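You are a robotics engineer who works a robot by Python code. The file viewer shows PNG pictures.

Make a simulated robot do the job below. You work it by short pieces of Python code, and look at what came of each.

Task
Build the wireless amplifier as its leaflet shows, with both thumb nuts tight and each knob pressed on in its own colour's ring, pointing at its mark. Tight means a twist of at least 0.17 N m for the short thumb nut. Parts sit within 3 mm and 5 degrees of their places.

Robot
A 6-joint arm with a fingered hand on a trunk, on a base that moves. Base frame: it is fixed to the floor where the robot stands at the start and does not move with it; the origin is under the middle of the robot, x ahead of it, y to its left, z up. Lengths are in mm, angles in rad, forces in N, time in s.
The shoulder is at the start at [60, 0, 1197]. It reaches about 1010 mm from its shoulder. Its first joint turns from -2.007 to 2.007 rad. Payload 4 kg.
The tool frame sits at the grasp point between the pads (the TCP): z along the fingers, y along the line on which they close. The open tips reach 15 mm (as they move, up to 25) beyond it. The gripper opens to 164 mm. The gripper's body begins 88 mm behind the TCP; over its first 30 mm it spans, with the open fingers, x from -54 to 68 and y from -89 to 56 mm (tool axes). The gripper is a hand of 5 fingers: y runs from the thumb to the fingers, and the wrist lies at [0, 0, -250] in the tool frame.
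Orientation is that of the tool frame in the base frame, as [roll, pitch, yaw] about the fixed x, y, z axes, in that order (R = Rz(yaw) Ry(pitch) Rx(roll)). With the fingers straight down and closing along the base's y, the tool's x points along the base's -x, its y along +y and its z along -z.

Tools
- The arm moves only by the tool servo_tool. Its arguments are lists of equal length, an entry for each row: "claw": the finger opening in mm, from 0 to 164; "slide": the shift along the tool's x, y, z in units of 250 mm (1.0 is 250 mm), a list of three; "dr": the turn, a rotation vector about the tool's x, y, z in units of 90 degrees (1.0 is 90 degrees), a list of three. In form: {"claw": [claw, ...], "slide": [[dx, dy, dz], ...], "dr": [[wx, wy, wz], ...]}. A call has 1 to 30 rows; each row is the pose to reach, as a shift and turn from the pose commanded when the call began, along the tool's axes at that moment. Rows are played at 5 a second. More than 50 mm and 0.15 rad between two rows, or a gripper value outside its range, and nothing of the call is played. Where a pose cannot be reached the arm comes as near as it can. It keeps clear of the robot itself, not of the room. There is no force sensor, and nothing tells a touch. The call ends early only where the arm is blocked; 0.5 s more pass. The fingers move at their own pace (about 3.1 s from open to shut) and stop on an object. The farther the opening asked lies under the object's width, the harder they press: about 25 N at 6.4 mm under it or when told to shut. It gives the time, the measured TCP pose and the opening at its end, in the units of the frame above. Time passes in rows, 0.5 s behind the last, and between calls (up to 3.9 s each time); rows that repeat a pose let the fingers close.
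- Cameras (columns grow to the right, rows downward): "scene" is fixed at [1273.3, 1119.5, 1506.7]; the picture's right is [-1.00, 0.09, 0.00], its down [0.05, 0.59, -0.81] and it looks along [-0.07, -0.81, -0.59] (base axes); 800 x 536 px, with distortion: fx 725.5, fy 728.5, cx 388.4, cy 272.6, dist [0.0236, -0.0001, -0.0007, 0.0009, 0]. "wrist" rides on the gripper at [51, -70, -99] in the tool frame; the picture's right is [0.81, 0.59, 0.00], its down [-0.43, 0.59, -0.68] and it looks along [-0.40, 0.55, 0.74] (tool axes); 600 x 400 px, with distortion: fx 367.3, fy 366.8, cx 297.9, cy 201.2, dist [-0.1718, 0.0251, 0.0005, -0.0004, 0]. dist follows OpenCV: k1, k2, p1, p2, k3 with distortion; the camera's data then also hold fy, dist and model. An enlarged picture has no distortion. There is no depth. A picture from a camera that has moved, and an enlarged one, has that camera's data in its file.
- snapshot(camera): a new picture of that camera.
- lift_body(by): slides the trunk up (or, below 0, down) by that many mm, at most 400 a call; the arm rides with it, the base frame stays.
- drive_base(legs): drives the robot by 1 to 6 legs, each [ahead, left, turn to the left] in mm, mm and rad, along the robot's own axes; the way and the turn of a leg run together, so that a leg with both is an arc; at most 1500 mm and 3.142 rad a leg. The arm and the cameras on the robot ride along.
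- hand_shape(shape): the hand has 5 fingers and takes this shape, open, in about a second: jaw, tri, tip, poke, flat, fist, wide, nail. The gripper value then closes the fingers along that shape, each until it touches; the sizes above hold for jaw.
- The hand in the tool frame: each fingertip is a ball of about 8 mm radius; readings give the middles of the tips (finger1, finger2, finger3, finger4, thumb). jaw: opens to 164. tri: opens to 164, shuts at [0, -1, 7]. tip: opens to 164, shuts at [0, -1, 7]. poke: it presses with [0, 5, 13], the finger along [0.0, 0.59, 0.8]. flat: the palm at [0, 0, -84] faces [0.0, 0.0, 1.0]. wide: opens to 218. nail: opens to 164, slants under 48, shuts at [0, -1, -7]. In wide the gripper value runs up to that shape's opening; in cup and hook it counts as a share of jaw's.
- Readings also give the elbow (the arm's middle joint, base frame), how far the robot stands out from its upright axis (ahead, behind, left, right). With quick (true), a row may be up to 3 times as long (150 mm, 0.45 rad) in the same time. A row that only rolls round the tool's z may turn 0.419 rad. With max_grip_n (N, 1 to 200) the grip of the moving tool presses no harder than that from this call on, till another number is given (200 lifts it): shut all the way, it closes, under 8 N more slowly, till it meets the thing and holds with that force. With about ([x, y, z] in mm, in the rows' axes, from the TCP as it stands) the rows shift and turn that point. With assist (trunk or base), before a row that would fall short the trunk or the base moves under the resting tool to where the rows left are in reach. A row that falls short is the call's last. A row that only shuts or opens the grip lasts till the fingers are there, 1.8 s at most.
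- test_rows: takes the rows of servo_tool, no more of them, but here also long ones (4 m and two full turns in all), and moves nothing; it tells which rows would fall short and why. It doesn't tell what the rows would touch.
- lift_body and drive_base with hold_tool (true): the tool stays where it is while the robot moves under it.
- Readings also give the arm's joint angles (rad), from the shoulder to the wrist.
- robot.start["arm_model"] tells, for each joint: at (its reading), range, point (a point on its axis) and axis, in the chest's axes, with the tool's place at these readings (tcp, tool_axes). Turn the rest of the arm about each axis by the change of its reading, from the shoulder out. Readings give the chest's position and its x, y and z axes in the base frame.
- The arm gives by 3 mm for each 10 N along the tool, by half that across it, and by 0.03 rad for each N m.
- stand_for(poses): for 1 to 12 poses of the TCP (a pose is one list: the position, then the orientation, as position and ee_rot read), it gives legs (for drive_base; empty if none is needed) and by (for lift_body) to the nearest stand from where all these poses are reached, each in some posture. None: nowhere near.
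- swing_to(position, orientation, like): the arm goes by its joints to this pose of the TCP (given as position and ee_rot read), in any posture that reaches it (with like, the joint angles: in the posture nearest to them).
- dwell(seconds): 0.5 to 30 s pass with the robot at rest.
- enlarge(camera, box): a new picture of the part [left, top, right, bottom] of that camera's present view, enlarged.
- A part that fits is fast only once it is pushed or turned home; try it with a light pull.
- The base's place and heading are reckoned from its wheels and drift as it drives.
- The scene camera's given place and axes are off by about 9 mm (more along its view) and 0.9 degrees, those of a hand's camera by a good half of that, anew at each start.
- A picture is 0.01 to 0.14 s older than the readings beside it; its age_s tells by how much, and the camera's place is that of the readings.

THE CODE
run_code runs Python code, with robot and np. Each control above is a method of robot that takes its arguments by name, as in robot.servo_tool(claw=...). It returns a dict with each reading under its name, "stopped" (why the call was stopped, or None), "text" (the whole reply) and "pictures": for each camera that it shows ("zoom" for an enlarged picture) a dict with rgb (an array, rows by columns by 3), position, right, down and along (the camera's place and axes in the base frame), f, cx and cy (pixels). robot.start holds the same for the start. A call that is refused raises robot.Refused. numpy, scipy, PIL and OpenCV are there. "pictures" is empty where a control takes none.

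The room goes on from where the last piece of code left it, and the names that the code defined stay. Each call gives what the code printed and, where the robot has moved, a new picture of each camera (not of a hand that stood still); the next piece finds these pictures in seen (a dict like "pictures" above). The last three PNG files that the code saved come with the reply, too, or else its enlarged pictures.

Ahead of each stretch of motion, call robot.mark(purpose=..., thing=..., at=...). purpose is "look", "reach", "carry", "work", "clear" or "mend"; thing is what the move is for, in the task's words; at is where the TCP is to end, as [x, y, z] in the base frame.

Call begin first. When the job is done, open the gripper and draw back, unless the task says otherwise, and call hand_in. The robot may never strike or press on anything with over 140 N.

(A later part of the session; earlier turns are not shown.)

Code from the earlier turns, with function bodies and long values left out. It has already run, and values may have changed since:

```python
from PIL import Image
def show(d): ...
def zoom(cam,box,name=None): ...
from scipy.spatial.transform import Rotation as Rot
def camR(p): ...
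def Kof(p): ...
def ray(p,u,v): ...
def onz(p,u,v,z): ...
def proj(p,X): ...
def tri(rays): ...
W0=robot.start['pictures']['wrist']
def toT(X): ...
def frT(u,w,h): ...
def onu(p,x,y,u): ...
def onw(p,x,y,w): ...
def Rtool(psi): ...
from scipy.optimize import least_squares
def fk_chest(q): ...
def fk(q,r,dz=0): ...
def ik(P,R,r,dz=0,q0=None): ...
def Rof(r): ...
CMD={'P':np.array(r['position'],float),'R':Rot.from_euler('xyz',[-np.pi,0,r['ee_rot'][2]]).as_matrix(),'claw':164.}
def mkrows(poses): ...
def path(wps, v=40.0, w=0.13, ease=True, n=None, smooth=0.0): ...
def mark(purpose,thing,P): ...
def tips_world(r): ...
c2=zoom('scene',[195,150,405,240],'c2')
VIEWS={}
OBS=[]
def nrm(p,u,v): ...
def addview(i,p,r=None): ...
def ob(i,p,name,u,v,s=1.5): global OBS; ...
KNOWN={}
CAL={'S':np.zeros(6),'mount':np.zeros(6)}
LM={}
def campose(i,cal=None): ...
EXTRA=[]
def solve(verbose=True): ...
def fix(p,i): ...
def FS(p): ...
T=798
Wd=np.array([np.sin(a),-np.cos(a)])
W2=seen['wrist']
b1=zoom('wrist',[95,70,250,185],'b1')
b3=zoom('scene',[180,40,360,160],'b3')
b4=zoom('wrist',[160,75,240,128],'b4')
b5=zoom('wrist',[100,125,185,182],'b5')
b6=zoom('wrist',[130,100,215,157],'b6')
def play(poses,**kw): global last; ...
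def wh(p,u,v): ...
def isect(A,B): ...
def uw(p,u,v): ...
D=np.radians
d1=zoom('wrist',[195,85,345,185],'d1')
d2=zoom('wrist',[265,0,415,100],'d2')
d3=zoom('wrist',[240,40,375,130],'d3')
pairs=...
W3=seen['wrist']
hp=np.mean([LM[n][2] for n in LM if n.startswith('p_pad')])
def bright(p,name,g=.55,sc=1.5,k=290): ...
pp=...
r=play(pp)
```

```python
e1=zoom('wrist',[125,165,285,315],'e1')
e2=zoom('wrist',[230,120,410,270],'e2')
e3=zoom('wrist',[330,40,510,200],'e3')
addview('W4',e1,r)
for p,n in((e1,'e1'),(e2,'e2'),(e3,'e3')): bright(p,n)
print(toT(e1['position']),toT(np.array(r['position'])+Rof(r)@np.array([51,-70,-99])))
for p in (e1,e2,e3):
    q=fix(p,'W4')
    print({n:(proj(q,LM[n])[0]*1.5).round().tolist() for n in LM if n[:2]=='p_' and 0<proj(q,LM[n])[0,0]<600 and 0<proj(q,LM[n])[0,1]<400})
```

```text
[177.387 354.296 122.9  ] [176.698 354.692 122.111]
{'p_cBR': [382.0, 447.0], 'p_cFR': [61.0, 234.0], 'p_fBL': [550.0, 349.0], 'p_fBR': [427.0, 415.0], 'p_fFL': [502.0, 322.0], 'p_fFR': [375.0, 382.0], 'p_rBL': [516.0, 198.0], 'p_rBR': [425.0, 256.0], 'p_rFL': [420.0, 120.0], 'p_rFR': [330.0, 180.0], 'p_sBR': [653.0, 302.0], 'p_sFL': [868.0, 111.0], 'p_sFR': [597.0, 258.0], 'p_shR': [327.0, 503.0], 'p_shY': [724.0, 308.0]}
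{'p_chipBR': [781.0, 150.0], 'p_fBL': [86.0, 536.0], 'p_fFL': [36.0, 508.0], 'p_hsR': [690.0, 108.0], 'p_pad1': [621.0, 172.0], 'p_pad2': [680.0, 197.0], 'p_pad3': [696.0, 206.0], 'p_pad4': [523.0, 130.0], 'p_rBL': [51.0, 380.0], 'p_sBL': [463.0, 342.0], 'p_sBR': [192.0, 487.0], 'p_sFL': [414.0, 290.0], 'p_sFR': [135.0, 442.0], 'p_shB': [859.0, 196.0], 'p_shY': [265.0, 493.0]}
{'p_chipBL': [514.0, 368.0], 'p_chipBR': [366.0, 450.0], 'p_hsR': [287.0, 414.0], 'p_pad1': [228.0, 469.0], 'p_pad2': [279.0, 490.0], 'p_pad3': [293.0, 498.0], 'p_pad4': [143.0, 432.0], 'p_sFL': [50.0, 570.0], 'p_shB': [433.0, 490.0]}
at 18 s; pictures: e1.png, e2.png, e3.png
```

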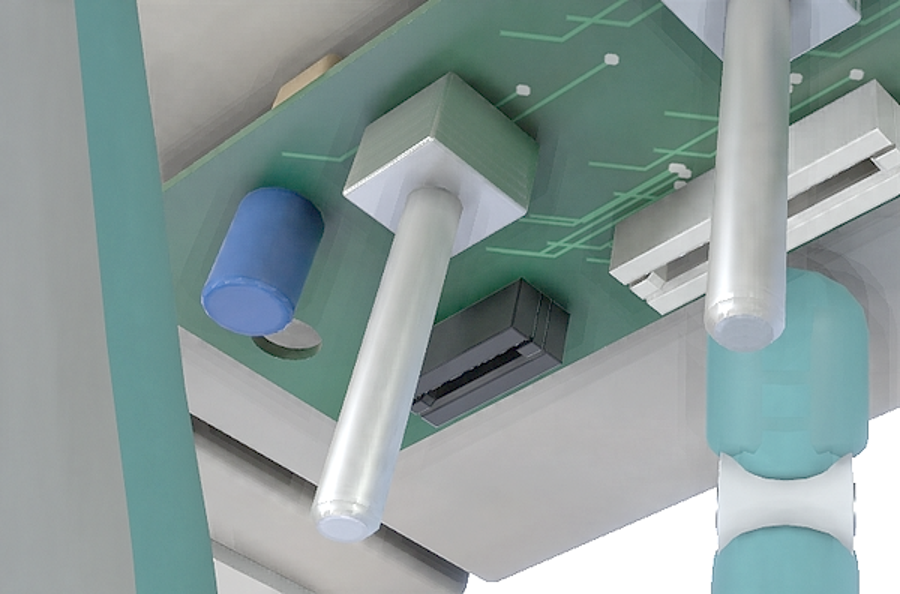

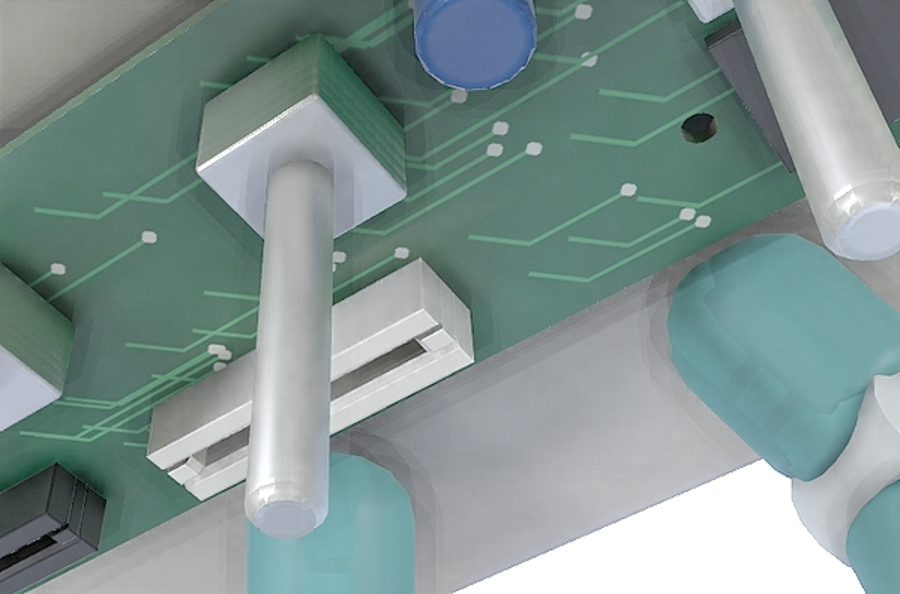

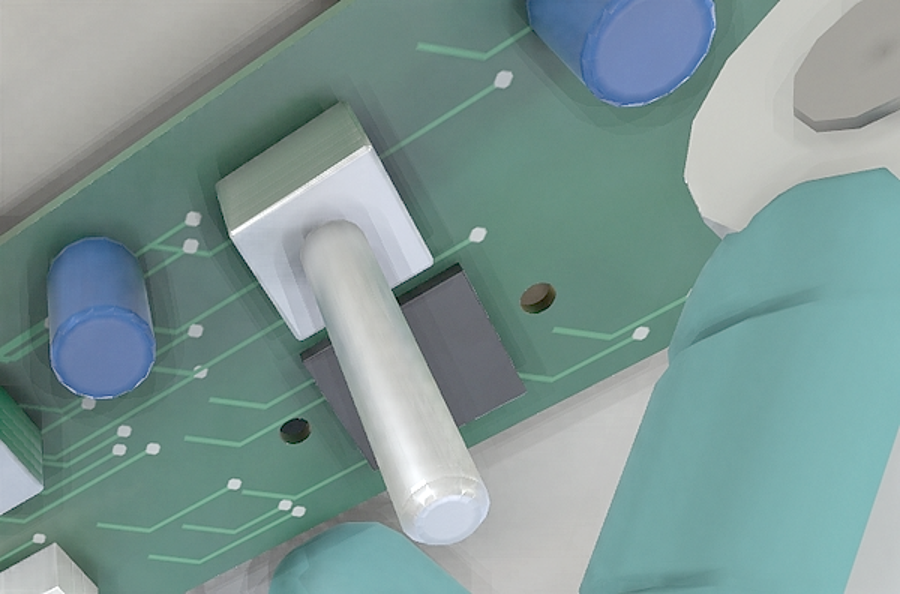

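```python
def ob15(i,p,n,x,y,s=1.5,sc=1.5): ob(i,p,n,(x+.5)/sc-.5,(y+.5)/sc-.5,s)
for n,xy in dict(p_rFR=(344,192),p_rFL=(433,138),p_rBL=(528,212),p_shR=(342,527),p_fBL=(562,364),p_fFL=(513,326),p_fBR=(437,427),p_sFR=(610,271),p_sBR=(662,314)).items(): ob15('W4',e1,n,*xy)
for n,xy in dict(p_hsR=(699,128),p_pad1=(628,190),p_pad2=(687,214),p_pad3=(703,221),p_pad4=(534,149),p_sBL=(473,362),p_sFL=(423,308),p_shY=(283,518)).items(): ob15('W4',e2,n,*xy)
for n,xy in dict(p_chipBL=(525,392),p_hsL=(537,297),p_shB=(449,518)).items(): ob15('W4',e3,n,*xy)
ob('W2',b4,'p_hsL',305,319)
ob15('W4',e1,'tblBR',492,581,4)
s=solve()
for n in LM:
    if n[:2]=='p_' or n=='tblBR': print(n,toT(LM[n]))
def toolpose(i):
    v=VIEWS[i];d=CAL.get(i,np.zeros(6));t=v['pos']+d[:3];R=Rot.from_rotvec(d[3:]).as_matrix()@v['R']
    Rt=R@RC.T;return t-Rt@TC,Rt
RC=Rof(robot.start).T@camR(W0);TC=np.array([51,-70,-99.]);print(RC,Rof(robot.start).T@(W0['position']-np.array(robot.start['position'])))
for i in ('W1','W2','W3','W4'):
    rr=VIEWS[i]['r'];print(Rof(rr).T@(VIEWS[i]['pos']-np.array(rr['position'])),Rot.from_matrix(RC.T@Rof(rr).T@VIEWS[i]['R']).as_rotvec())
print(toT(toolpose('W4')[0]))
```

```text
cost 19.46834552347874 n 261
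S [13.968  7.785  3.834] [  8.095 -36.157 -28.99 ]
mount [ 0.059  0.215 -3.142] [-4.927  4.576  0.819]
W1 [ 0.027 -0.045  0.119] [-0.028 -0.011 -0.063]
W2 [ 0.002 -0.233  0.066] [ 0.309 -0.288  0.166]
W3 [ 0.338 -0.166  0.159] [-1.199 -0.878  0.096]
W4 [-0.34   0.411 -0.227] [0.053 1.005 0.054]
p_cBR [ 31.657 450.848  11.605]
p_cFR [ 27.781 400.031   6.467]
p_chipBL [181.186 445.07   12.537]
p_chipBR [163.377 445.61   11.747]
p_fBL [ 73.648 442.857  19.478]
p_fBR [ 51.501 443.024  19.373]
p_fFL [ 73.466 434.376  19.293]
p_fFR [ 50.473 434.889  18.431]
p_hsR [158.364 436.034  11.446]
p_pad1 [149.182 438.557  11.605]
p_pad2 [152.538 444.855  11.606]
p_pad3 [153.403 446.548  11.824]
p_pad4 [144.056 428.707  11.428]
p_rBL [ 91.493 419.31   22.217]
p_rBR [ 78.879 418.709  24.311]
p_rFL [ 91.048 405.996  21.766]
p_rFR [ 77.599 405.788  21.922]
p_sBL [127.157 443.027  19.174]
p_sBR [ 89.566 443.293  19.161]
p_sFL [127.297 433.567  19.392]
p_sFR [ 89.192 434.18   18.756]
p_shB [172.273 412.009  61.101]
p_shR [ 84.76  412.275  61.305]
p_shY [128.301 411.984  61.285]
tblBR [  0.548 495.944   0.296]
p_hsL [186.278 436.023  11.037]
[[ 0.809 -0.43  -0.4  ]
 [ 0.588  0.596  0.547]
 [ 0.003 -0.678  0.735]] [ 49.336 -69.428 -98.593]
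[ 51.737 -69.98  -99.646] [0.    0.004 0.005]
[ 51.234 -70.811 -98.885] [0.001 0.001 0.003]
[ 49.842 -70.046 -98.019] [0.003 0.001 0.002]
[ 51.687 -70.401 -99.788] [0.001 0.003 0.002]
[126.319 423.335  23.426]
at 18 s; pictures: none, as the robot has not moved
```

```python
az=D(36);tl=np.mean([np.arccos((Rof(VIEWS[i]['r']).T@VIEWS[i]['R'])[2,2]) for i in ('W1','W2','W3','W4')]+[np.arccos(RC[2,2])]);print(np.degrees(tl))
al=np.array([-np.sin(az)*np.sin(tl),np.cos(az)*np.sin(tl),np.cos(tl)]);rt=np.array([np.cos(az),np.sin(az),0]);RC=np.array([rt,np.cross(al,rt),al]).T;print(RC)
TC=np.array([50.9,-70.1,-99.])
P=frT(130.5,431.2,14.8)
mark('reach','circuit board',P)
pp=path([(P,Rtool(D(0.2)),70)],n=2)+[(P,Rtool(D(0.2)),0.)]*2
r=play(pp,max_grip_n=15)
print(r['fingertips'])
```

```text
42.614313248924965
[[ 0.809 -0.433 -0.398]
 [ 0.588  0.595  0.548]
 [ 0.    -0.677  0.736]]
t 20.0 cmd [130.5 431.2  14.8] meas-cmd [-2.089 -2.284  2.3  ] drot [ 0.002 -0.002 -0.001] width 46.9 chest z 1265.8 q7 -0.379 {}
[[104.4, -34.0, -2.2], [14.3, 24.0, 5.4], [-15.2, 23.4, 4.3], [-107.2, -34.6, -5.8], [-0.1, -24.2, 2.7]]
at 20 s; pictures: scene, wrist
```

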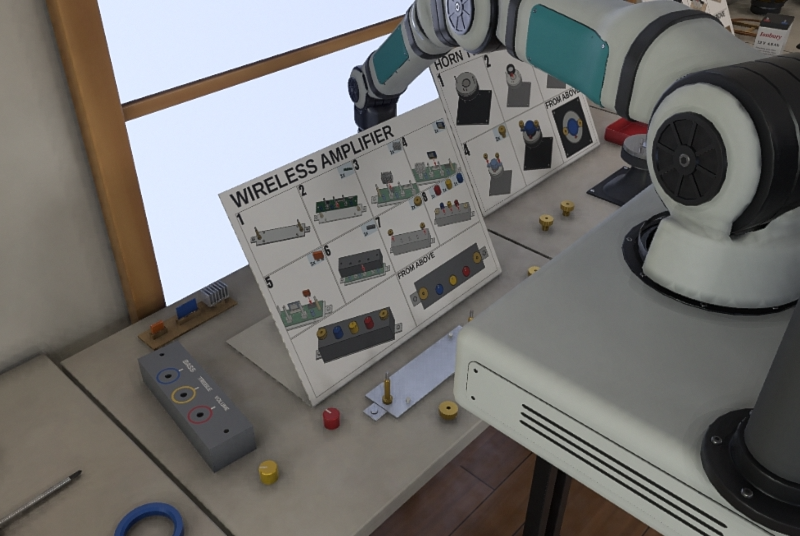

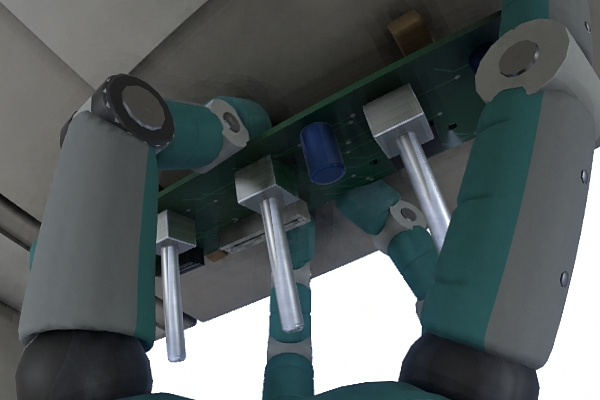

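```python
print(r['text'])
f1=zoom('wrist',[150,80,350,280],'f1')
f2=zoom('wrist',[300,0,520,260],'f2')
f3=zoom('wrist',[140,190,340,380],'f3')
addview('W5',f1,r)
for p,n in((f1,'f1'),(f2,'f2'),(f3,'f3')): bright(p,n)
```

```text
t: 20.0
position: [1232.5, -0.2, 815.1]
ee_rot: [-3.14, 0.002, 0.772]
width: 46.9
shape: tri
fingertips: [[104.4, -34.0, -2.2], [14.3, 24.0, 5.4], [-15.2, 23.4, 4.3], [-107.2, -34.6, -5.8], [-0.1, -24.2, 2.7]]
joint angles: [0.389, 1.414, 0.0, 0.815, -0.002, 0.911, -0.379]
elbow: [1099.0, 321.9, 1281.6]
joints allow a turn about the tool's z of: [3.316, -2.618]
trunk travel left (down, up): [-795.0, 195.0]
robot x, y, heading: [922.1, 689.8, -0.79]
stands out: [772.0, 346.0, 308.0, 385.0]
chest position: [923.0, 686.8, 1265.8]
chest axes: [[0.7046, -0.7096, -0.0023], [0.7096, 0.7046, 0.0002], [0.0015, -0.0018, 1.0]]
at 20 s; pictures: f1.png, f2.png, f3.png
```

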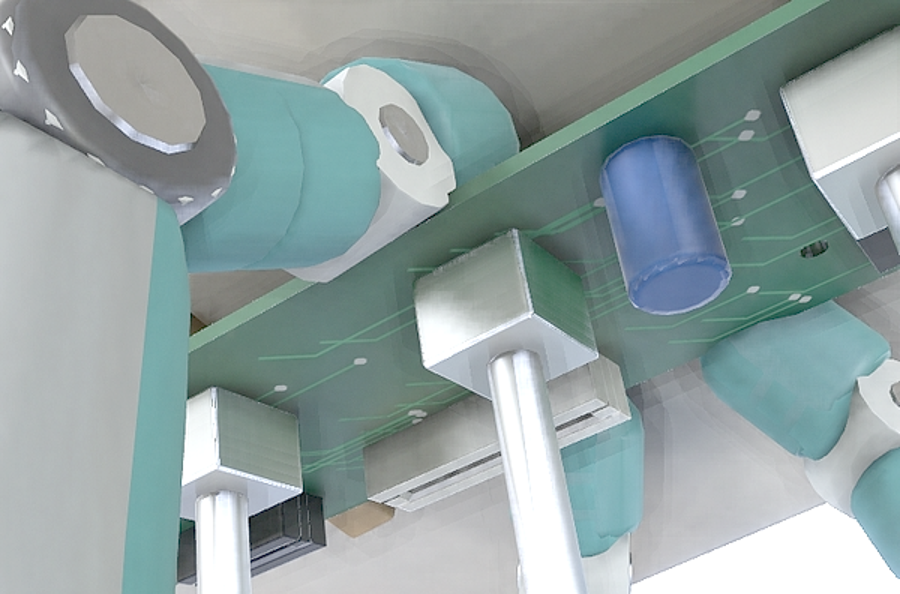

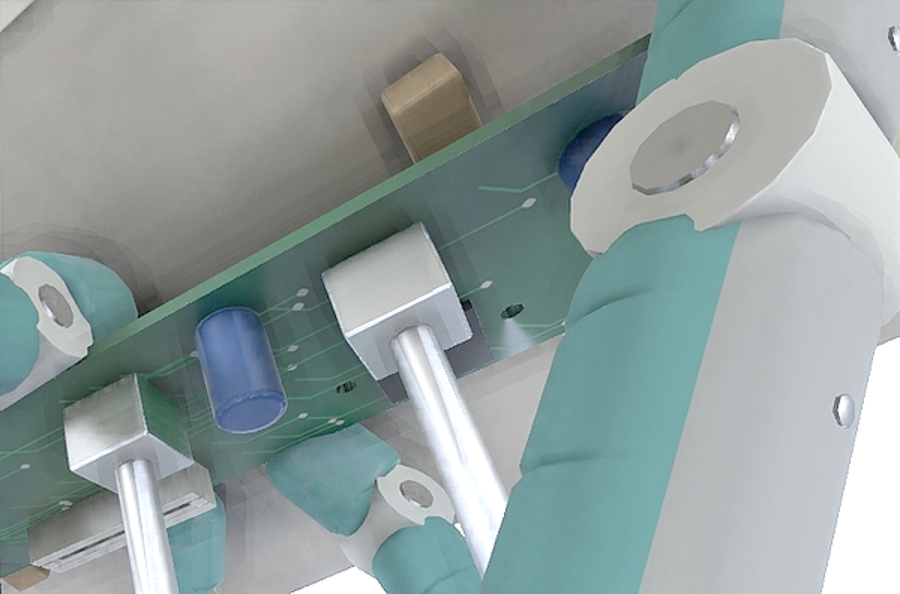

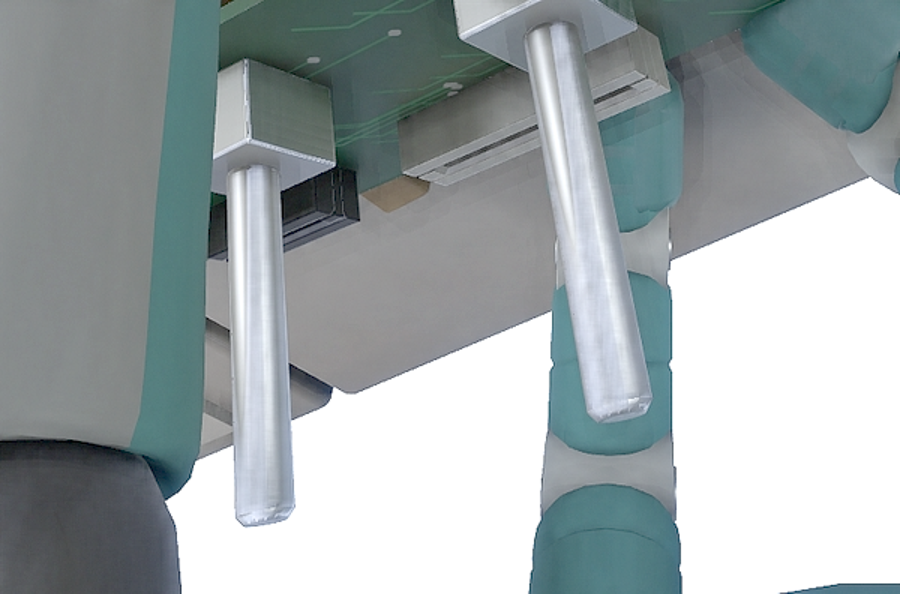

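```python
def toolcam(p):
    # the picture's camera in the tool frame, with the mount correction
    q=dict(p);m=CAL['mount'];R=RC@Rot.from_rotvec(m[3:]).as_matrix();q['position']=TC+RC@m[:3];q['right'],q['down'],q['along']=R.T;return q
def onplane(p,u,v,n,d):
    o,dd=ray(p,u,v);n=np.array(n,float);return o+dd*(d-o@n)/(dd@n)
Wt=toolcam(W3)
for nm,c2_,ct,tip2,tipt in [('W3',(449,222),(181,69),(29.5,39.1,6.6),(0.2,-49.2,5.7)),('W4',(443,224),(186,73),(26.8,38.8,7.8),(-.3,-47,6.8)),('W5',(406,213),(232,121),(14.3,24,5.4),(0,-24.2,2.7))]:
    X=onplane(Wt,*c2_,(0.809,-0.588,0),9.5);rr=X@[.588,.809,0];rt_=np.array(tip2)@[.588,.809,0]
    Y=onplane(Wt,*ct,(1,0,0),9.5)
    print(nm,'f2 joint r,z',rr,X[2],'tip',rt_,tip2[2],'slant',np.degrees(np.arctan2(rr-rt_,tip2[2]-X[2])),'| thumb',Y[1:],np.degrees(np.arctan2(tipt[1]-Y[1],tipt[2]-Y[2])))
print('thumb mid joint',onplane(Wt,84,74,(1,0,0),13),onplane(Wt,93,78,(1,0,0),13),onplane(Wt,140,105,(1,0,0),13),onplane(Wt,73,70,(1,0,0),13))
# board model from the fit
Pc=np.array([*( (LM['p_shB']+LM['p_shR']+LM['p_shY'])[:2]/3+12*Wd),np.mean([LM['p_pad%d'%k][2] for k in (1,2,3,4)])])
ux=LM['p_shB']-LM['p_shR'];ux[2]=0;ux/=np.linalg.norm(ux);Rp=np.array([ux,[ux[1],-ux[0],0],[0,0,-1]]).T   # x along u, y along w, z down
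PCB={n:Rp.T@(LM[n]-Pc) for n in LM if n[:2]=='p_'}
for n in PCB: print(n,PCB[n])
def pnp(obs,model,t0,R0,prior=None):
    def f(x):
        R=Rot.from_rotvec(x[3:]).as_matrix()@R0;res=[]
        for p,n,xy in obs: res.append(proj(p,R@np.array(model[n])+x[:3])[0]-xy)
        if prior: res.append(prior(x[:3],R))
        return np.concatenate(res)
    s=least_squares(f,np.r_[t0,0,0,0],x_scale=[1,1,1,.01,.01,.01]);return s.x[:3],Rot.from_rotvec(s.x[3:]).as_matrix()@R0,s.fun
def d15(x,y,sc=1.5): return np.array([(x+.5)/sc-.5,(y+.5)/sc-.5])
F1,F2,F3=toolcam(f1),toolcam(f2),toolcam(f3)
o5=[(F1,'p_pad1',d15(752,290)),(F1,'p_pad2',d15(795,297)),(F1,'p_pad4',d15(738,222)),(F1,'p_hsR',d15(814,249)),(F2,'p_hsL',d15(512,311)),(F3,'p_shR',d15(265,518)),(F3,'p_shY',d15(619,410)),(F3,'p_rFL',d15(247,141)),(F3,'p_rBL',d15(334,165)),(F1,'p_sBL',d15(630,419))]
t5,R5,res=pnp(o5,PCB,np.array([0,-3,5.]),np.eye(3));print(t5,np.degrees(Rot.from_matrix(R5).as_rotvec()),res.round(1))
for y in(-26,26): print(R5@np.array([0,y,1])+t5)
```

```text
W3 f2 joint r,z 57.799811553646705 -8.259617058515573 tip 48.977900000000005 6.6 slant 30.696911376796457 | thumb [-60.14  -17.642] 25.11222431616504
W4 f2 joint r,z 54.300225887537586 -10.294035628961012 tip 47.1476 7.8 slant 21.56903402045162 | thumb [-58.577 -17.213] 25.739358853333194
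W5 f2 joint r,z 38.411837164028654 -9.33381093751224 tip 27.8244 5.4 slant 35.700307681711465 | thumb [-41.672 -17.399] 41.001765248553966
thumb mid joint [ 13.    -74.016 -49.584] [ 13.    -72.611 -48.767] [ 13.    -63.953 -45.399] [ 13.    -75.587 -50.715]
p_cBR [-96.868  26.465   0.01 ]
p_cFR [-100.59   -24.364    5.148]
p_chipBL [52.677 21.14  -0.921]
p_chipBR [34.867 21.626 -0.131]
p_fBL [-54.853  18.602  -7.862]
p_fBR [-77.001  18.701  -7.757]
p_fFL [-55.009  10.12   -7.677]
p_fFR [-78.004  10.564  -6.815]
p_hsR [29.883 12.035  0.17 ]
p_pad1 [20.694 14.531  0.01 ]
p_pad2 [24.03  20.838  0.009]
p_pad3 [24.89  22.534 -0.208]
p_pad4 [15.598  4.665  0.188]
p_rBL [-36.937  -4.891 -10.601]
p_rBR [-49.549  -5.53  -12.695]
p_rFL [-37.342 -18.207 -10.15 ]
p_rFR [-50.79  -18.455 -10.306]
p_sBL [-1.345 18.933 -7.558]
p_sBR [-38.937  19.086  -7.545]
p_sFL [-1.176  9.474 -7.776]
p_sFR [-39.284   9.971  -7.141]
p_shB [ 43.864 -11.947 -49.485]
p_shR [-43.649 -11.947 -49.689]
p_shY [ -0.107 -12.105 -49.669]
p_hsL [57.797 12.109  0.579]
[ 2.25  -9.122 -5.866] [21.375  0.655  4.472] [  5.6  -4.1   4.4  -3.  -31.2  30.3   6.   -4.3   4.6  -4.8  -2.6   2.3   6.9  -1.7   1.   -8.5   1.6  -3.9   3.5  -3.5]
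[  4.202 -33.62  -14.412]
[ 0.35  14.649  4.543]
at 20 s; pictures: none, as the robot has not moved
```

```python
mark('mend','circuit board',frT(130.5,425,70))
P,R=CMD['P'].copy(),CMD['R'].copy()
pp=[(P,R,c) for c in (48,52,56,60,64,69,75,82)]
CMDs=dict(CMD);CMD['claw']=82
pp+=path([(frT(130.5,430,45),None,90),(frT(130.5,420,75),Rtool(D(-25)),100)],v=20,w=0.12,smooth=.6)
CMD.update(CMDs)
r=play(pp)
print(r['fingertips'])
```

```text
t 25.0 cmd [130.5 420.   75. ] meas-cmd [-2.87  -3.376  2.3  ] drot [-0.002 -0.003  0.002] width 99.5 chest z 1265.8 q7 0.059 {}
[[112.7, -37.2, -11.2], [34.1, 46.0, 6.4], [-34.4, 47.0, 7.2], [-113.6, -36.5, -11.7], [0.1, -58.0, 7.2]]
at 25 s; pictures: scene, wrist
```

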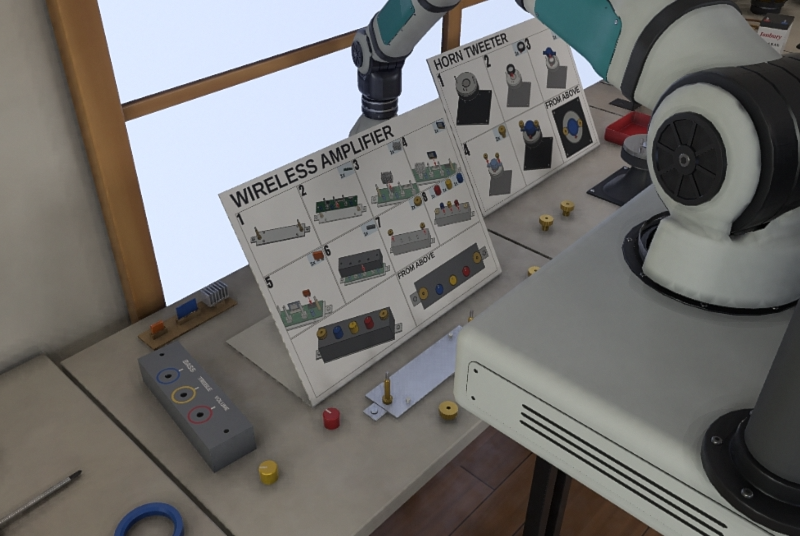

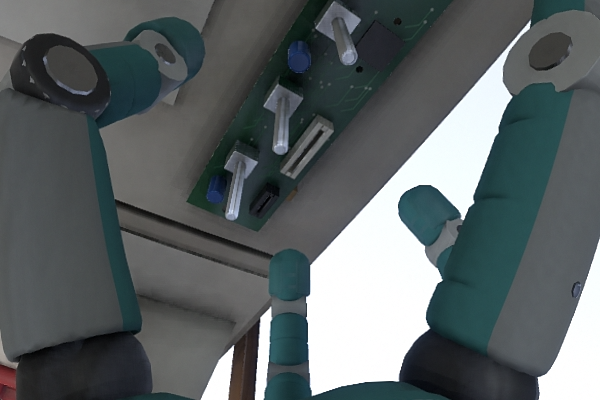

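```python
W6=seen['wrist']
k1=zoom('wrist',[180,100,345,240],'k1')
k2=zoom('wrist',[255,0,420,120],'k2')
addview('W6',k1,r)
for p,n in((k1,'k1'),(k2,'k2')): bright(p,n)
Image.fromarray(np.hstack([W2['rgb'][20:130,10:130],W2['rgb'][20:130,440:560],W2['rgb'][270:380,230:350]])).resize((1440,440),Image.BICUBIC).point(lambda x:min(255,int((x/255)**.55*290))).save('k3.png')
```

```text
at 25 s; pictures: k1.png, k2.png, k3.png
```

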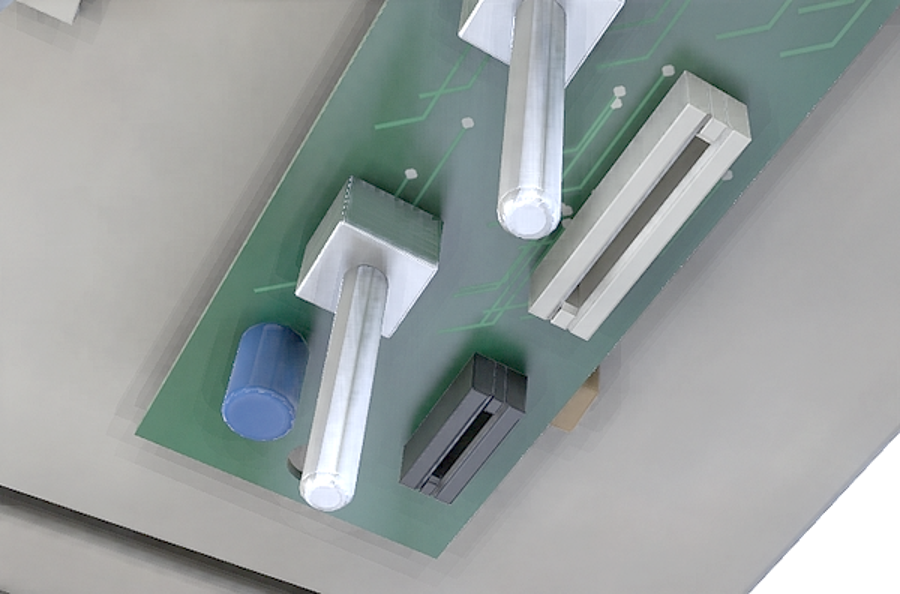

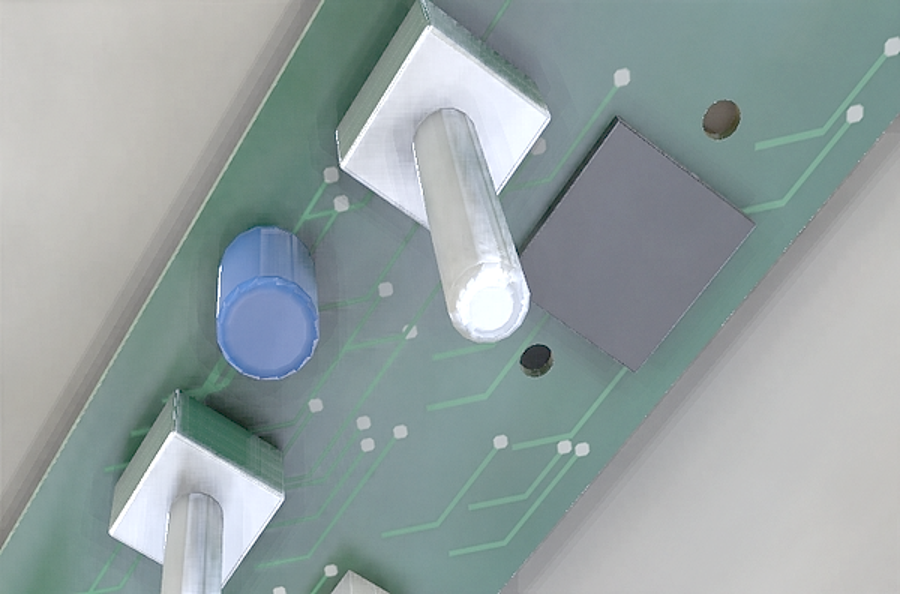

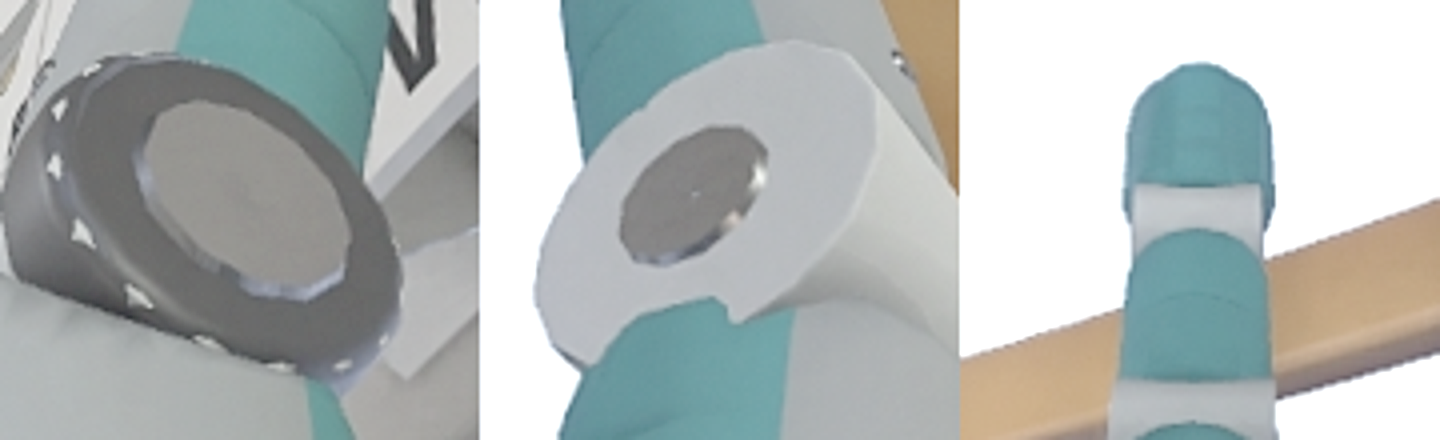

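```python
def toolpose(i,cal=None):
    cal=cal or CAL
    v=VIEWS[i];d=cal.get(i,np.zeros(6));t=v['pos']+d[:3];R=Rot.from_rotvec(d[3:]).as_matrix()@v['R']
    Rt=R@RC.T;return t-Rt@TC,Rt
FA={'1':D(-18),'2':D(54),'3':D(126),'4':D(198),'T':D(-90)}
def fpt(f,rtz,side):
    a_=FA[f];return np.array([rtz[0]*np.cos(a_)-side*rtz[1]*np.sin(a_),rtz[0]*np.sin(a_)+side*rtz[1]*np.cos(a_),rtz[2]])
for n,x in dict(H_mid=(80,11,-45),H_dis=(90,10,-15),H_midT=(80,13,-48),H_disT=(90,10,-15)).items(): KNOWN[n]=(np.array(x,float),20.)
HS=[('W2',b3,'2','H_mid',-1,(125,142)),('W2',b3,'2','H_dis',-1,(105,241)),('W2',b3,'1','H_mid',-1,(256,235)),('W2',b3,'1','H_dis',-1,(243,356)),
('W2',b3,'T','H_midT',1,(516,217)),('W2',b3,'T','H_disT',1,(554,336)),('W2',b3,'4','H_mid',1,(620,114)),('W2',b3,'4','H_dis',1,(660,207)),
('W1',c2,'3','H_mid',-1,(131,61)),('W1',c2,'3','H_dis',-1,(104,163)),('W1',c2,'2','H_mid',-1,(356,145)),('W1',c2,'2','H_dis',-1,(354,270)),('W1',c2,'1','H_mid',1,(593,87)),('W1',c2,'1','H_dis',1,(633,194))]
HS=[(i,f,n,sd,nrm(p,*uv),1.5/p['f']) for i,p,f,n,sd,uv in HS]
HWo=[('T','H_midT',1,nrm(W2,69.6,66.4)),('1','H_mid',-1,nrm(W2,493.4,67.9))]
apex=nrm(W2,289.6,285.4);band=nrm(W2,288.9,321);band2=nrm(W2,287.6,370)
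TIPEND=[('W2',b3,'1',(216,458)),('W2',b3,'2',(106,324)),('W2',b3,'3',(385,232)),('W2',b3,'4',(671,288)),('W2',b3,'T',(595,431)),('W1',c2,'3',(96,243)),('W1',c2,'2',(327,370)),('W1',c2,'1',(668,277))]
TIPEND=[(i,f,nrm(p,*uv),2/p['f']) for i,p,f,uv in TIPEND]
def hand_res(cal,lm):
    res=[];ts,Rs=campose('S',cal);tp={i:toolpose(i,cal) for i in('W1','W2')}
    for i,f,n,sd,xy,s_ in HS:
        t,R=tp[i];X=Rs.T@(R@fpt(f,lm[n],sd)+t-ts);res.append((X[:2]/X[2]-xy)/s_)
    for i,f,xy,s_ in TIPEND:   # lowest point of the outline: a ball of 10 mm that ends at z=15
        t,R=tp[i];X=Rs.T@(R@fpt(f,(90,0,5),0)+t-ts);res.append([((X[1]+10.2)/X[2]-xy[1])/s_/1.5])
    m=cal['mount'];Rm=RC@Rot.from_rotvec(m[3:]).as_matrix();tm=TC+RC@m[:3]
    for f,n,sd,xy in HWo:
        X=Rm.T@(fpt(f,lm[n],sd)-tm);res.append((X[:2]/X[2]-xy)/(1.5/367))
    X=Rm.T@(fpt('3',(90,0,5),0)-tm);res.append([(X[0]/X[2]-apex[0])/(.6/367),((X[1]-10.2*np.linalg.norm(X)/X[2])/X[2]-apex[1])/(1.5/367)])
    X=Rm.T@(fpt('3',lm['H_dis'],0)-tm);res.append([(X[0]/X[2]-band[0])/(.6/367)])
    X=Rm.T@(fpt('3',lm['H_mid'],0)-tm);res.append([(X[0]/X[2]-band2[0])/(.6/367)])
    res.append([(lm['H_dis'][0]-90)/1.0,(lm['H_disT'][0]-90)/1.0])
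    return np.concatenate(res)
def read_res(cal,lm):
    res=[]
    for i in cal:
        if i in VIEWS and VIEWS[i].get('r') is not None and VIEWS[i]['kind']=='wrist' and not VIEWS[i].get('noread'):
            t,R=toolpose(i,cal);rr=VIEWS[i]['r'];res.append((t-rr['position'])/.8);res.append(Rot.from_matrix(R@Rof(rr).T).as_rotvec()/.002)
    return np.concatenate(res)
EXTRA[:]=[hand_res,read_res]
OBS=[o for o in OBS if not o[1].startswith('tipW') and o[1] not in('p_cFR',)]
for n in list(KNOWN):
    if n.startswith('tipW'): KNOWN.pop(n);LM.pop(n,None)
def solve(verbose=True):
    from collections import Counter
    cnt=Counter(o[1] for o in OBS);names=sorted(set(n for n in cnt if cnt[n]>=2)|set(KNOWN))
    vs=[i for i in VIEWS if VIEWS[i]['kind']=='wrist' and (VIEWS[i].get('use') or any(o[0]==i for o in OBS))];keys=['S','mount']+vs
    for n in names:
        if n not in LM:
            if n in KNOWN: LM[n]=np.array(KNOWN[n][0],float)
            else:
                rs=[]
                for o in OBS:
                    if o[1]==n:
                        t,R=campose(o[0]);d=R@np.r_[o[2],1];rs.append((t,d/np.linalg.norm(d)))
                LM[n]=tri(rs)[0]
    x0=np.r_[np.concatenate([CAL.get(k,np.zeros(6)) for k in keys]),np.concatenate([LM[n] for n in names])]
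    obs=[o for o in OBS if o[1] in names]
    vi={k:j for j,k in enumerate(['S']+vs)};ni={n:j for j,n in enumerate(names)}
    oi=np.array([vi[o[0]] for o in obs]);on=np.array([ni[o[1]] for o in obs]);oxy=np.array([o[2] for o in obs]);os_=np.array([o[3] for o in obs])
    def un(x): return {k:x[6*j:6*j+6] for j,k in enumerate(keys)},{n:x[6*len(keys)+3*j:6*len(keys)+3*j+3] for j,n in enumerate(names)}
    def f(x):
        cal,lm=un(x);cp=[campose(i,cal) for i in ['S']+vs];ts=np.array([c[0] for c in cp]);Rs=np.array([c[1] for c in cp])
        L=x[6*len(keys):].reshape(-1,3);X=np.einsum('nij,ni->nj',Rs[oi],L[on]-ts[oi])
        res=[((X[:,:2]/X[:,2:]-oxy)/os_[:,None]).ravel()]
        res.append(cal['S']/np.array([20,20,8,.012,.03,.03]));res.append(cal['mount']/np.array([3,3,3,.006,.006,.006]))
        for i in vs: res.append(cal[i]/np.array([.7,.7,.7,.002,.002,.002]))
        for n in KNOWN: res.append((lm[n]-KNOWN[n][0])/KNOWN[n][1])
        for e in EXTRA: res.append(np.atleast_1d(e(cal,lm)))
        return np.concatenate(res)
    sc=np.r_[np.tile([1,1,1,.002,.002,.002],len(keys)),np.ones(3*len(names))]
    s=least_squares(f,x0,x_scale=sc,loss='soft_l1',f_scale=2.,max_nfev=12,ftol=1e-5);cal,lm=un(s.x);CAL.update(cal);LM.update(lm)
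    if verbose:
        print('cost',s.cost,'n',len(s.fun))
        for k in keys[:2]+keys[2:][-4:]: print(k,CAL[k][:3],CAL[k][3:]*1000)
        for j,o in enumerate(obs):
            e=s.fun[2*j:2*j+2]
            if np.abs(e).max()>2.5: print('  big',o[0],o[1],e)
    return s
import time;t0=time.time()
s=solve();print(time.time()-t0)
print(hand_res(CAL,LM).round(1))
for n in ('H_mid','H_dis','H_midT','H_disT'): print(n,LM[n])
for n in ('p_shY','p_pad1','tblBR','cv_blue','cv_h1','leafBL','leafTL','ymark_i'): print(n,toT(LM[n]))
print('mount shift in tool',RC@CAL['mount'][:3])
```

```text
cost 41.162225958731085 n 294
S [14.415  8.01   1.43 ] [  8.675 -36.08  -31.127]
mount [ 3.424  2.277 -2.905] [-0.451  2.544 -6.424]
W1 [ 0.312 -0.619  0.133] [-1.705 -0.34  -0.577]
W2 [-0.033 -0.339 -0.262] [ 0.498 -0.027  0.585]
W3 [0.09  0.516 0.275] [-1.455  0.017  0.123]
W4 [-1.781  0.521 -0.505] [ 0.188  0.639 -0.523]
2.473381280899048
[ 0.6 -0.1 -0.6  0.4 -0.1 -0.5 -0.2  0.1 -0.   0.2  0.   0.   0.7 -0.2 -0.2  0.3 -0.8  1.  -0.4  0.6  0.4 -0.3 -0.2 -2.1  0.6  0.5  0.6  0.3 -0.6 -0.1 -0.3
 -0.2 -0.5  0.3  0.   0.4 -1.9  0.1 -0.2  0.6  0.8  0.6  0.8  0.3 -4.5 -0.2]
H_mid [ 73.901   9.002 -45.793]
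H_dis [ 85.457   8.348 -14.189]
H_midT [ 74.003   9.821 -46.296]
H_disT [ 89.836  11.922 -16.376]
p_shY [128.972 414.077  61.757]
p_pad1 [149.982 440.148  11.915]
tblBR [  1.432 497.839   0.544]
cv_blue [625.631 317.874  45.428]
cv_h1 [629.517 187.247  45.01 ]
leafBL [510.362 170.904   7.807]
leafTL [511.465 317.797 267.223]
ymark_i [618.622 126.894  21.422]
mount shift in tool [ 2.941  1.777 -3.68 ]
at 25 s; pictures: none, as the robot has not moved
```

```python
_hr=hand_res
def hand_res2(cal,lm):
    x=_hr(cal,lm)[:-2]
    return np.r_[x,(lm['H_dis']-lm['H_disT'])/np.array([.5,.5,.5]),(lm['H_mid']-lm['H_midT'])/np.array([.5,3,.5])]
EXTRA[:]=[hand_res2,read_res]
s=solve()
print(hand_res2(CAL,LM).round(1))
for n in ('H_mid','H_dis','H_midT','H_disT'): print(n,LM[n])
print('mount shift in tool',RC@CAL['mount'][:3])
def mkmodel():
    Pc=np.array([*( (LM['p_shB']+LM['p_shR']+LM['p_shY'])[:2]/3),np.mean([LM['p_pad%d'%k][2] for k in (1,2,3,4)])])
    ux=LM['p_shB']-LM['p_shR'];ux[2]=0;ux/=np.linalg.norm(ux);Rp=np.array([ux,[ux[1],-ux[0],0],[0,0,-1]]).T
    Pc=Pc+12*Rp[:,1]
    return {n:Rp.T@(LM[n]-Pc) for n in LM if n[:2]=='p_'},Pc,Rp
LM.pop('p_cFR',None)
PCB,Pc,Rp=mkmodel()
for n in PCB: print(n,PCB[n])
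print(toT(Pc))
K1,K2=fix(k1,'W6'),fix(k2,'W6')
o6=[(K1,n,d15(*xy)) for n,xy in dict(p_shR=(326,494),p_shY=(527,217),p_rFR=(296,291),p_rFL=(343,220),p_rBL=(438,266),p_sFR=(529,312),p_sBR=(586,341),p_sBL=(751,139),p_sFL=(690,104),p_fBR=(450,504),p_fBL=(525,413),p_fFL=(473,389),p_cBR=(435,558)).items()]
o6+=[(K2,n,d15(*xy)) for n,xy in dict(p_shB=(489,307),p_hsR=(537,360),p_hsL=(721,119),p_pad1=(501,442),p_pad2=(564,447),p_pad3=(582,450),p_pad4=(401,432),p_chipBR=(636,372),p_chipBL=(755,223)).items()]
t6,R6,res=pnp(o6,PCB,Pc,Rp);print(toT(t6),np.degrees(Rot.from_matrix(Rtool(0).T@R6).as_rotvec()),res.round(1))
shaft=R6@PCB['p_shY']+t6;print('shaft tip',toT(shaft),'tool',toT(toolpose('W6')[0]))
for nm,p,xy in [('cFR',K1,d15(135,434)),('cBR',K1,d15(435,558))]: print(nm,R6.T@(onplane(p,*xy,R6[:,2],R6[:,2]@t6)-t6))
for nm,p,xy in [('holeR',fix(d1,'W3'),(193,295)),('holeL',fix(b4,'W2'),(373,179)),('cFR',fix(d1,'W3'),(49,265)),('cFL',fix(b4,'W2'),(300,34)),('cBL',fix(b4,'W2'),(513,260))]: print(nm,Rp.T@(onz(p,*xy,Pc[2])-Pc))
```

```text
cost 27.259157971014293 n 298
S [15.913  8.363 -3.177] [  8.268 -36.81  -30.959]
mount [ 3.1    2.513 -3.635] [-1.916  6.03  -4.647]
W1 [ 0.174 -0.486  0.06 ] [-1.857  0.078 -0.142]
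W2 [ 0.027 -0.346 -0.102] [-0.237  0.079  0.864]
W3 [0.911 0.16  0.37 ] [-1.737 -0.791  0.513]
W4 [-0.437 -0.092 -0.483] [-0.095  0.318 -0.353]
[ 0.8 -0.1 -0.3  0.4 -0.1 -0.5 -0.2  0.3 -0.3  0.7  0.  -0.2  0.5 -0.5 -0.3  0.1 -0.4  1.2 -0.   0.8  0.3 -0.3 -0.2 -2.   0.3  0.3  0.4  0.2 -0.6  0.  -0.2
 -0.1 -0.5  0.5 -0.1  0.4 -0.3  0.2 -0.1  0.2  0.  -0.3  0.2  0.2 -0.1 -0.1 -0.2  0.2 -0.3  0.3]
H_mid [ 74.149   8.995 -46.22 ]
H_dis [ 85.798   8.356 -14.409]
H_midT [ 74.033   9.752 -46.369]
H_disT [ 85.831   8.389 -14.306]
mount shift in tool [ 2.867  1.327 -4.377]
p_cBR [-97.458  26.446   0.492]
p_chipBL [52.843 21.001 -0.963]
p_chipBR [35.017 21.466 -0.219]
p_fBL [-55.118  18.529  -7.66 ]
p_fBR [-77.375  18.628  -7.52 ]
p_fFL [-55.271  10.017  -7.504]
p_fFR [-78.513  10.518  -6.411]
p_hsR [29.997 11.87   0.136]
p_pad1 [20.777 14.374  0.007]
p_pad2 [24.117 20.696  0.024]
p_pad3 [24.978 22.398 -0.189]
p_pad4 [15.675  4.485  0.158]
p_rBL [-37.117  -5.02  -10.494]
p_rBR [-49.849  -5.636 -12.489]
p_rFL [-37.523 -18.379 -10.073]
p_rFR [-51.049 -18.628 -10.194]
p_sBL [-1.355 18.839 -7.486]
p_sBR [-39.119  19.008  -7.379]
p_sFL [-1.179  9.355 -7.735]
p_sFR [-39.47    9.868  -6.991]
p_shB [ 44.02  -11.951 -49.656]
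p_shR [-43.885 -11.951 -49.715]
p_shY [ -0.135 -12.098 -49.748]
p_hsL [57.96  11.927  0.499]
[129.843 427.499  12.741]
[130.392 424.258  13.022] [-0.092  0.053  3.335] [-0.7 -0.4 -0.8  0.6 -0.   0.8  0.3  0.5  0.1  0.6 -0.1 -0.5  0.9 -0.8 -0.1  0.3 -1.1 -1.   0.1 -0.2 -0.2 -0.3 -0.5 -0.6  1.1  0.4  0.9 -0.5 -0.4  0.2  0.
  0.6 -0.1 -0.   0.4  0.1 -0.1 -0.2  0.   0.1  0.5 -0.9 -0.1  0.9]
shaft tip [130.917 412.091  62.751] tool [127.826 417.629  77.478]
cFR [-97.095 -25.654   0.   ]
cBR [-96.958  25.923  -0.   ]
holeR [-88.034   0.175   0.   ]
holeL [88.259 -0.314  0.   ]
cFR [-97.105 -25.512   0.   ]
cFL [ 97.385 -26.139   0.   ]
cBL [97.193 25.653  0.   ]
at 25 s; pictures: none, as the robot has not moved
```

```python
off=frT(130.5,420,75)-toolpose('W6')[0]
Pg=shaft+[0,0,-4]+off;Rg=Rtool(D(-3.3));print(toT(Pg))
mark('reach','circuit board',Pg)
r=play(path([(Pg+[0,0,16],Rg,110)],v=20,w=0.13,ease=False))
r=robot.hand_shape(shape='jaw');CMD['claw']=164;print(r['fingertips'],r['width'])
pp=path([(Pg+[0,0,14],Rg,60),(Pg,Rg,26)],n=12,ease=False,v=1)
pp=[(Pg+[0,0,16*(1-k/12)],Rg,164-(164-30)*min(1,k/12)) for k in range(1,13)]+[(Pg,Rg,26)]
r=play(pp);print(r['fingertips'])
```

```text
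[133.591 414.463  56.273]
t 26.0 cmd [133.591 414.463  72.273] meas-cmd [-2.173 -3.633  2.127] drot [ 0.004 -0.001  0.   ] width 109.0 chest z 1265.8 q7 -0.319 {}
[[87.4, -28.3, 5.9], [52.8, 72.7, 6.8], [-53.2, 73.2, 7.1], [-86.0, -27.0, 6.2], [-0.5, -88.4, 6.5]] 160.3
t 30.8 cmd [133.591 414.463  56.273] meas-cmd [-1.734 -2.792  2.127] drot [ 0.005 -0.001  0.002] width 25.7 chest z 1265.8 q7 -0.316 {}
[[19.2, -5.9, 5.7], [11.5, 15.8, 6.0], [-12.2, 16.3, 6.1], [-18.3, -5.8, 5.8], [0.1, -21.0, 6.6]]
at 31 s; pictures: scene, wrist
```

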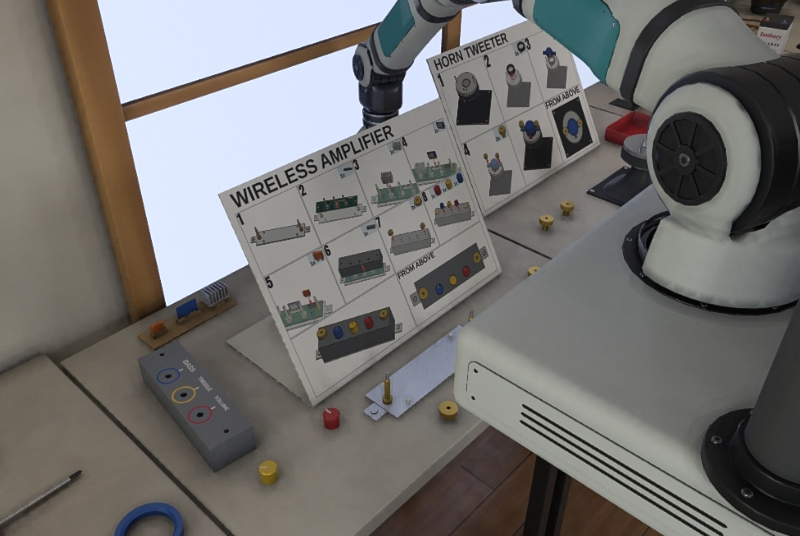

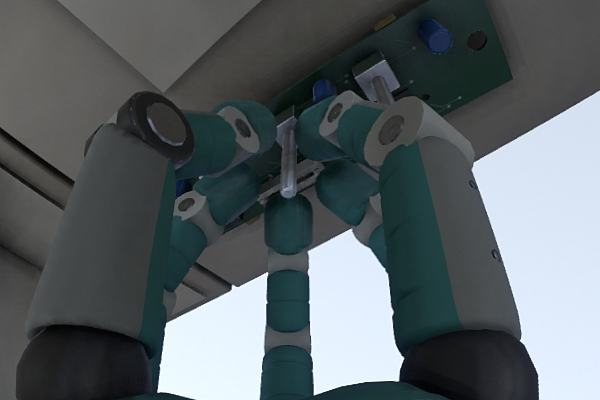

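```python
mark('carry','circuit board',frT(345,97,60))
pp=[(Pg,Rg,0.)]*2+[(Pg+[0,0,z],Rg,0.) for z in (3,10,18,25)]
r=play(pp,max_grip_n=18);print(r['fingertips'])
m1=zoom('wrist',[330,0,530,130],'m1');m2=zoom('wrist',[200,70,380,250],'m2')
bright(m1,'m1');bright(m2,'m2')
```

```text
t 33.3 cmd [133.591 414.463  81.273] meas-cmd [-2.158 -2.784  1.827] drot [ 0.005 -0.001  0.002] width 0.0 chest z 1265.8 q7 -0.316 {}
[[8.1, -1.6, 7.0], [5.5, 8.2, 7.6], [-3.9, 7.7, 7.6], [-5.9, -0.5, 9.2], [0.4, -6.2, 7.5]]
at 33 s; pictures: scene, wrist, m1.png, m2.png
```

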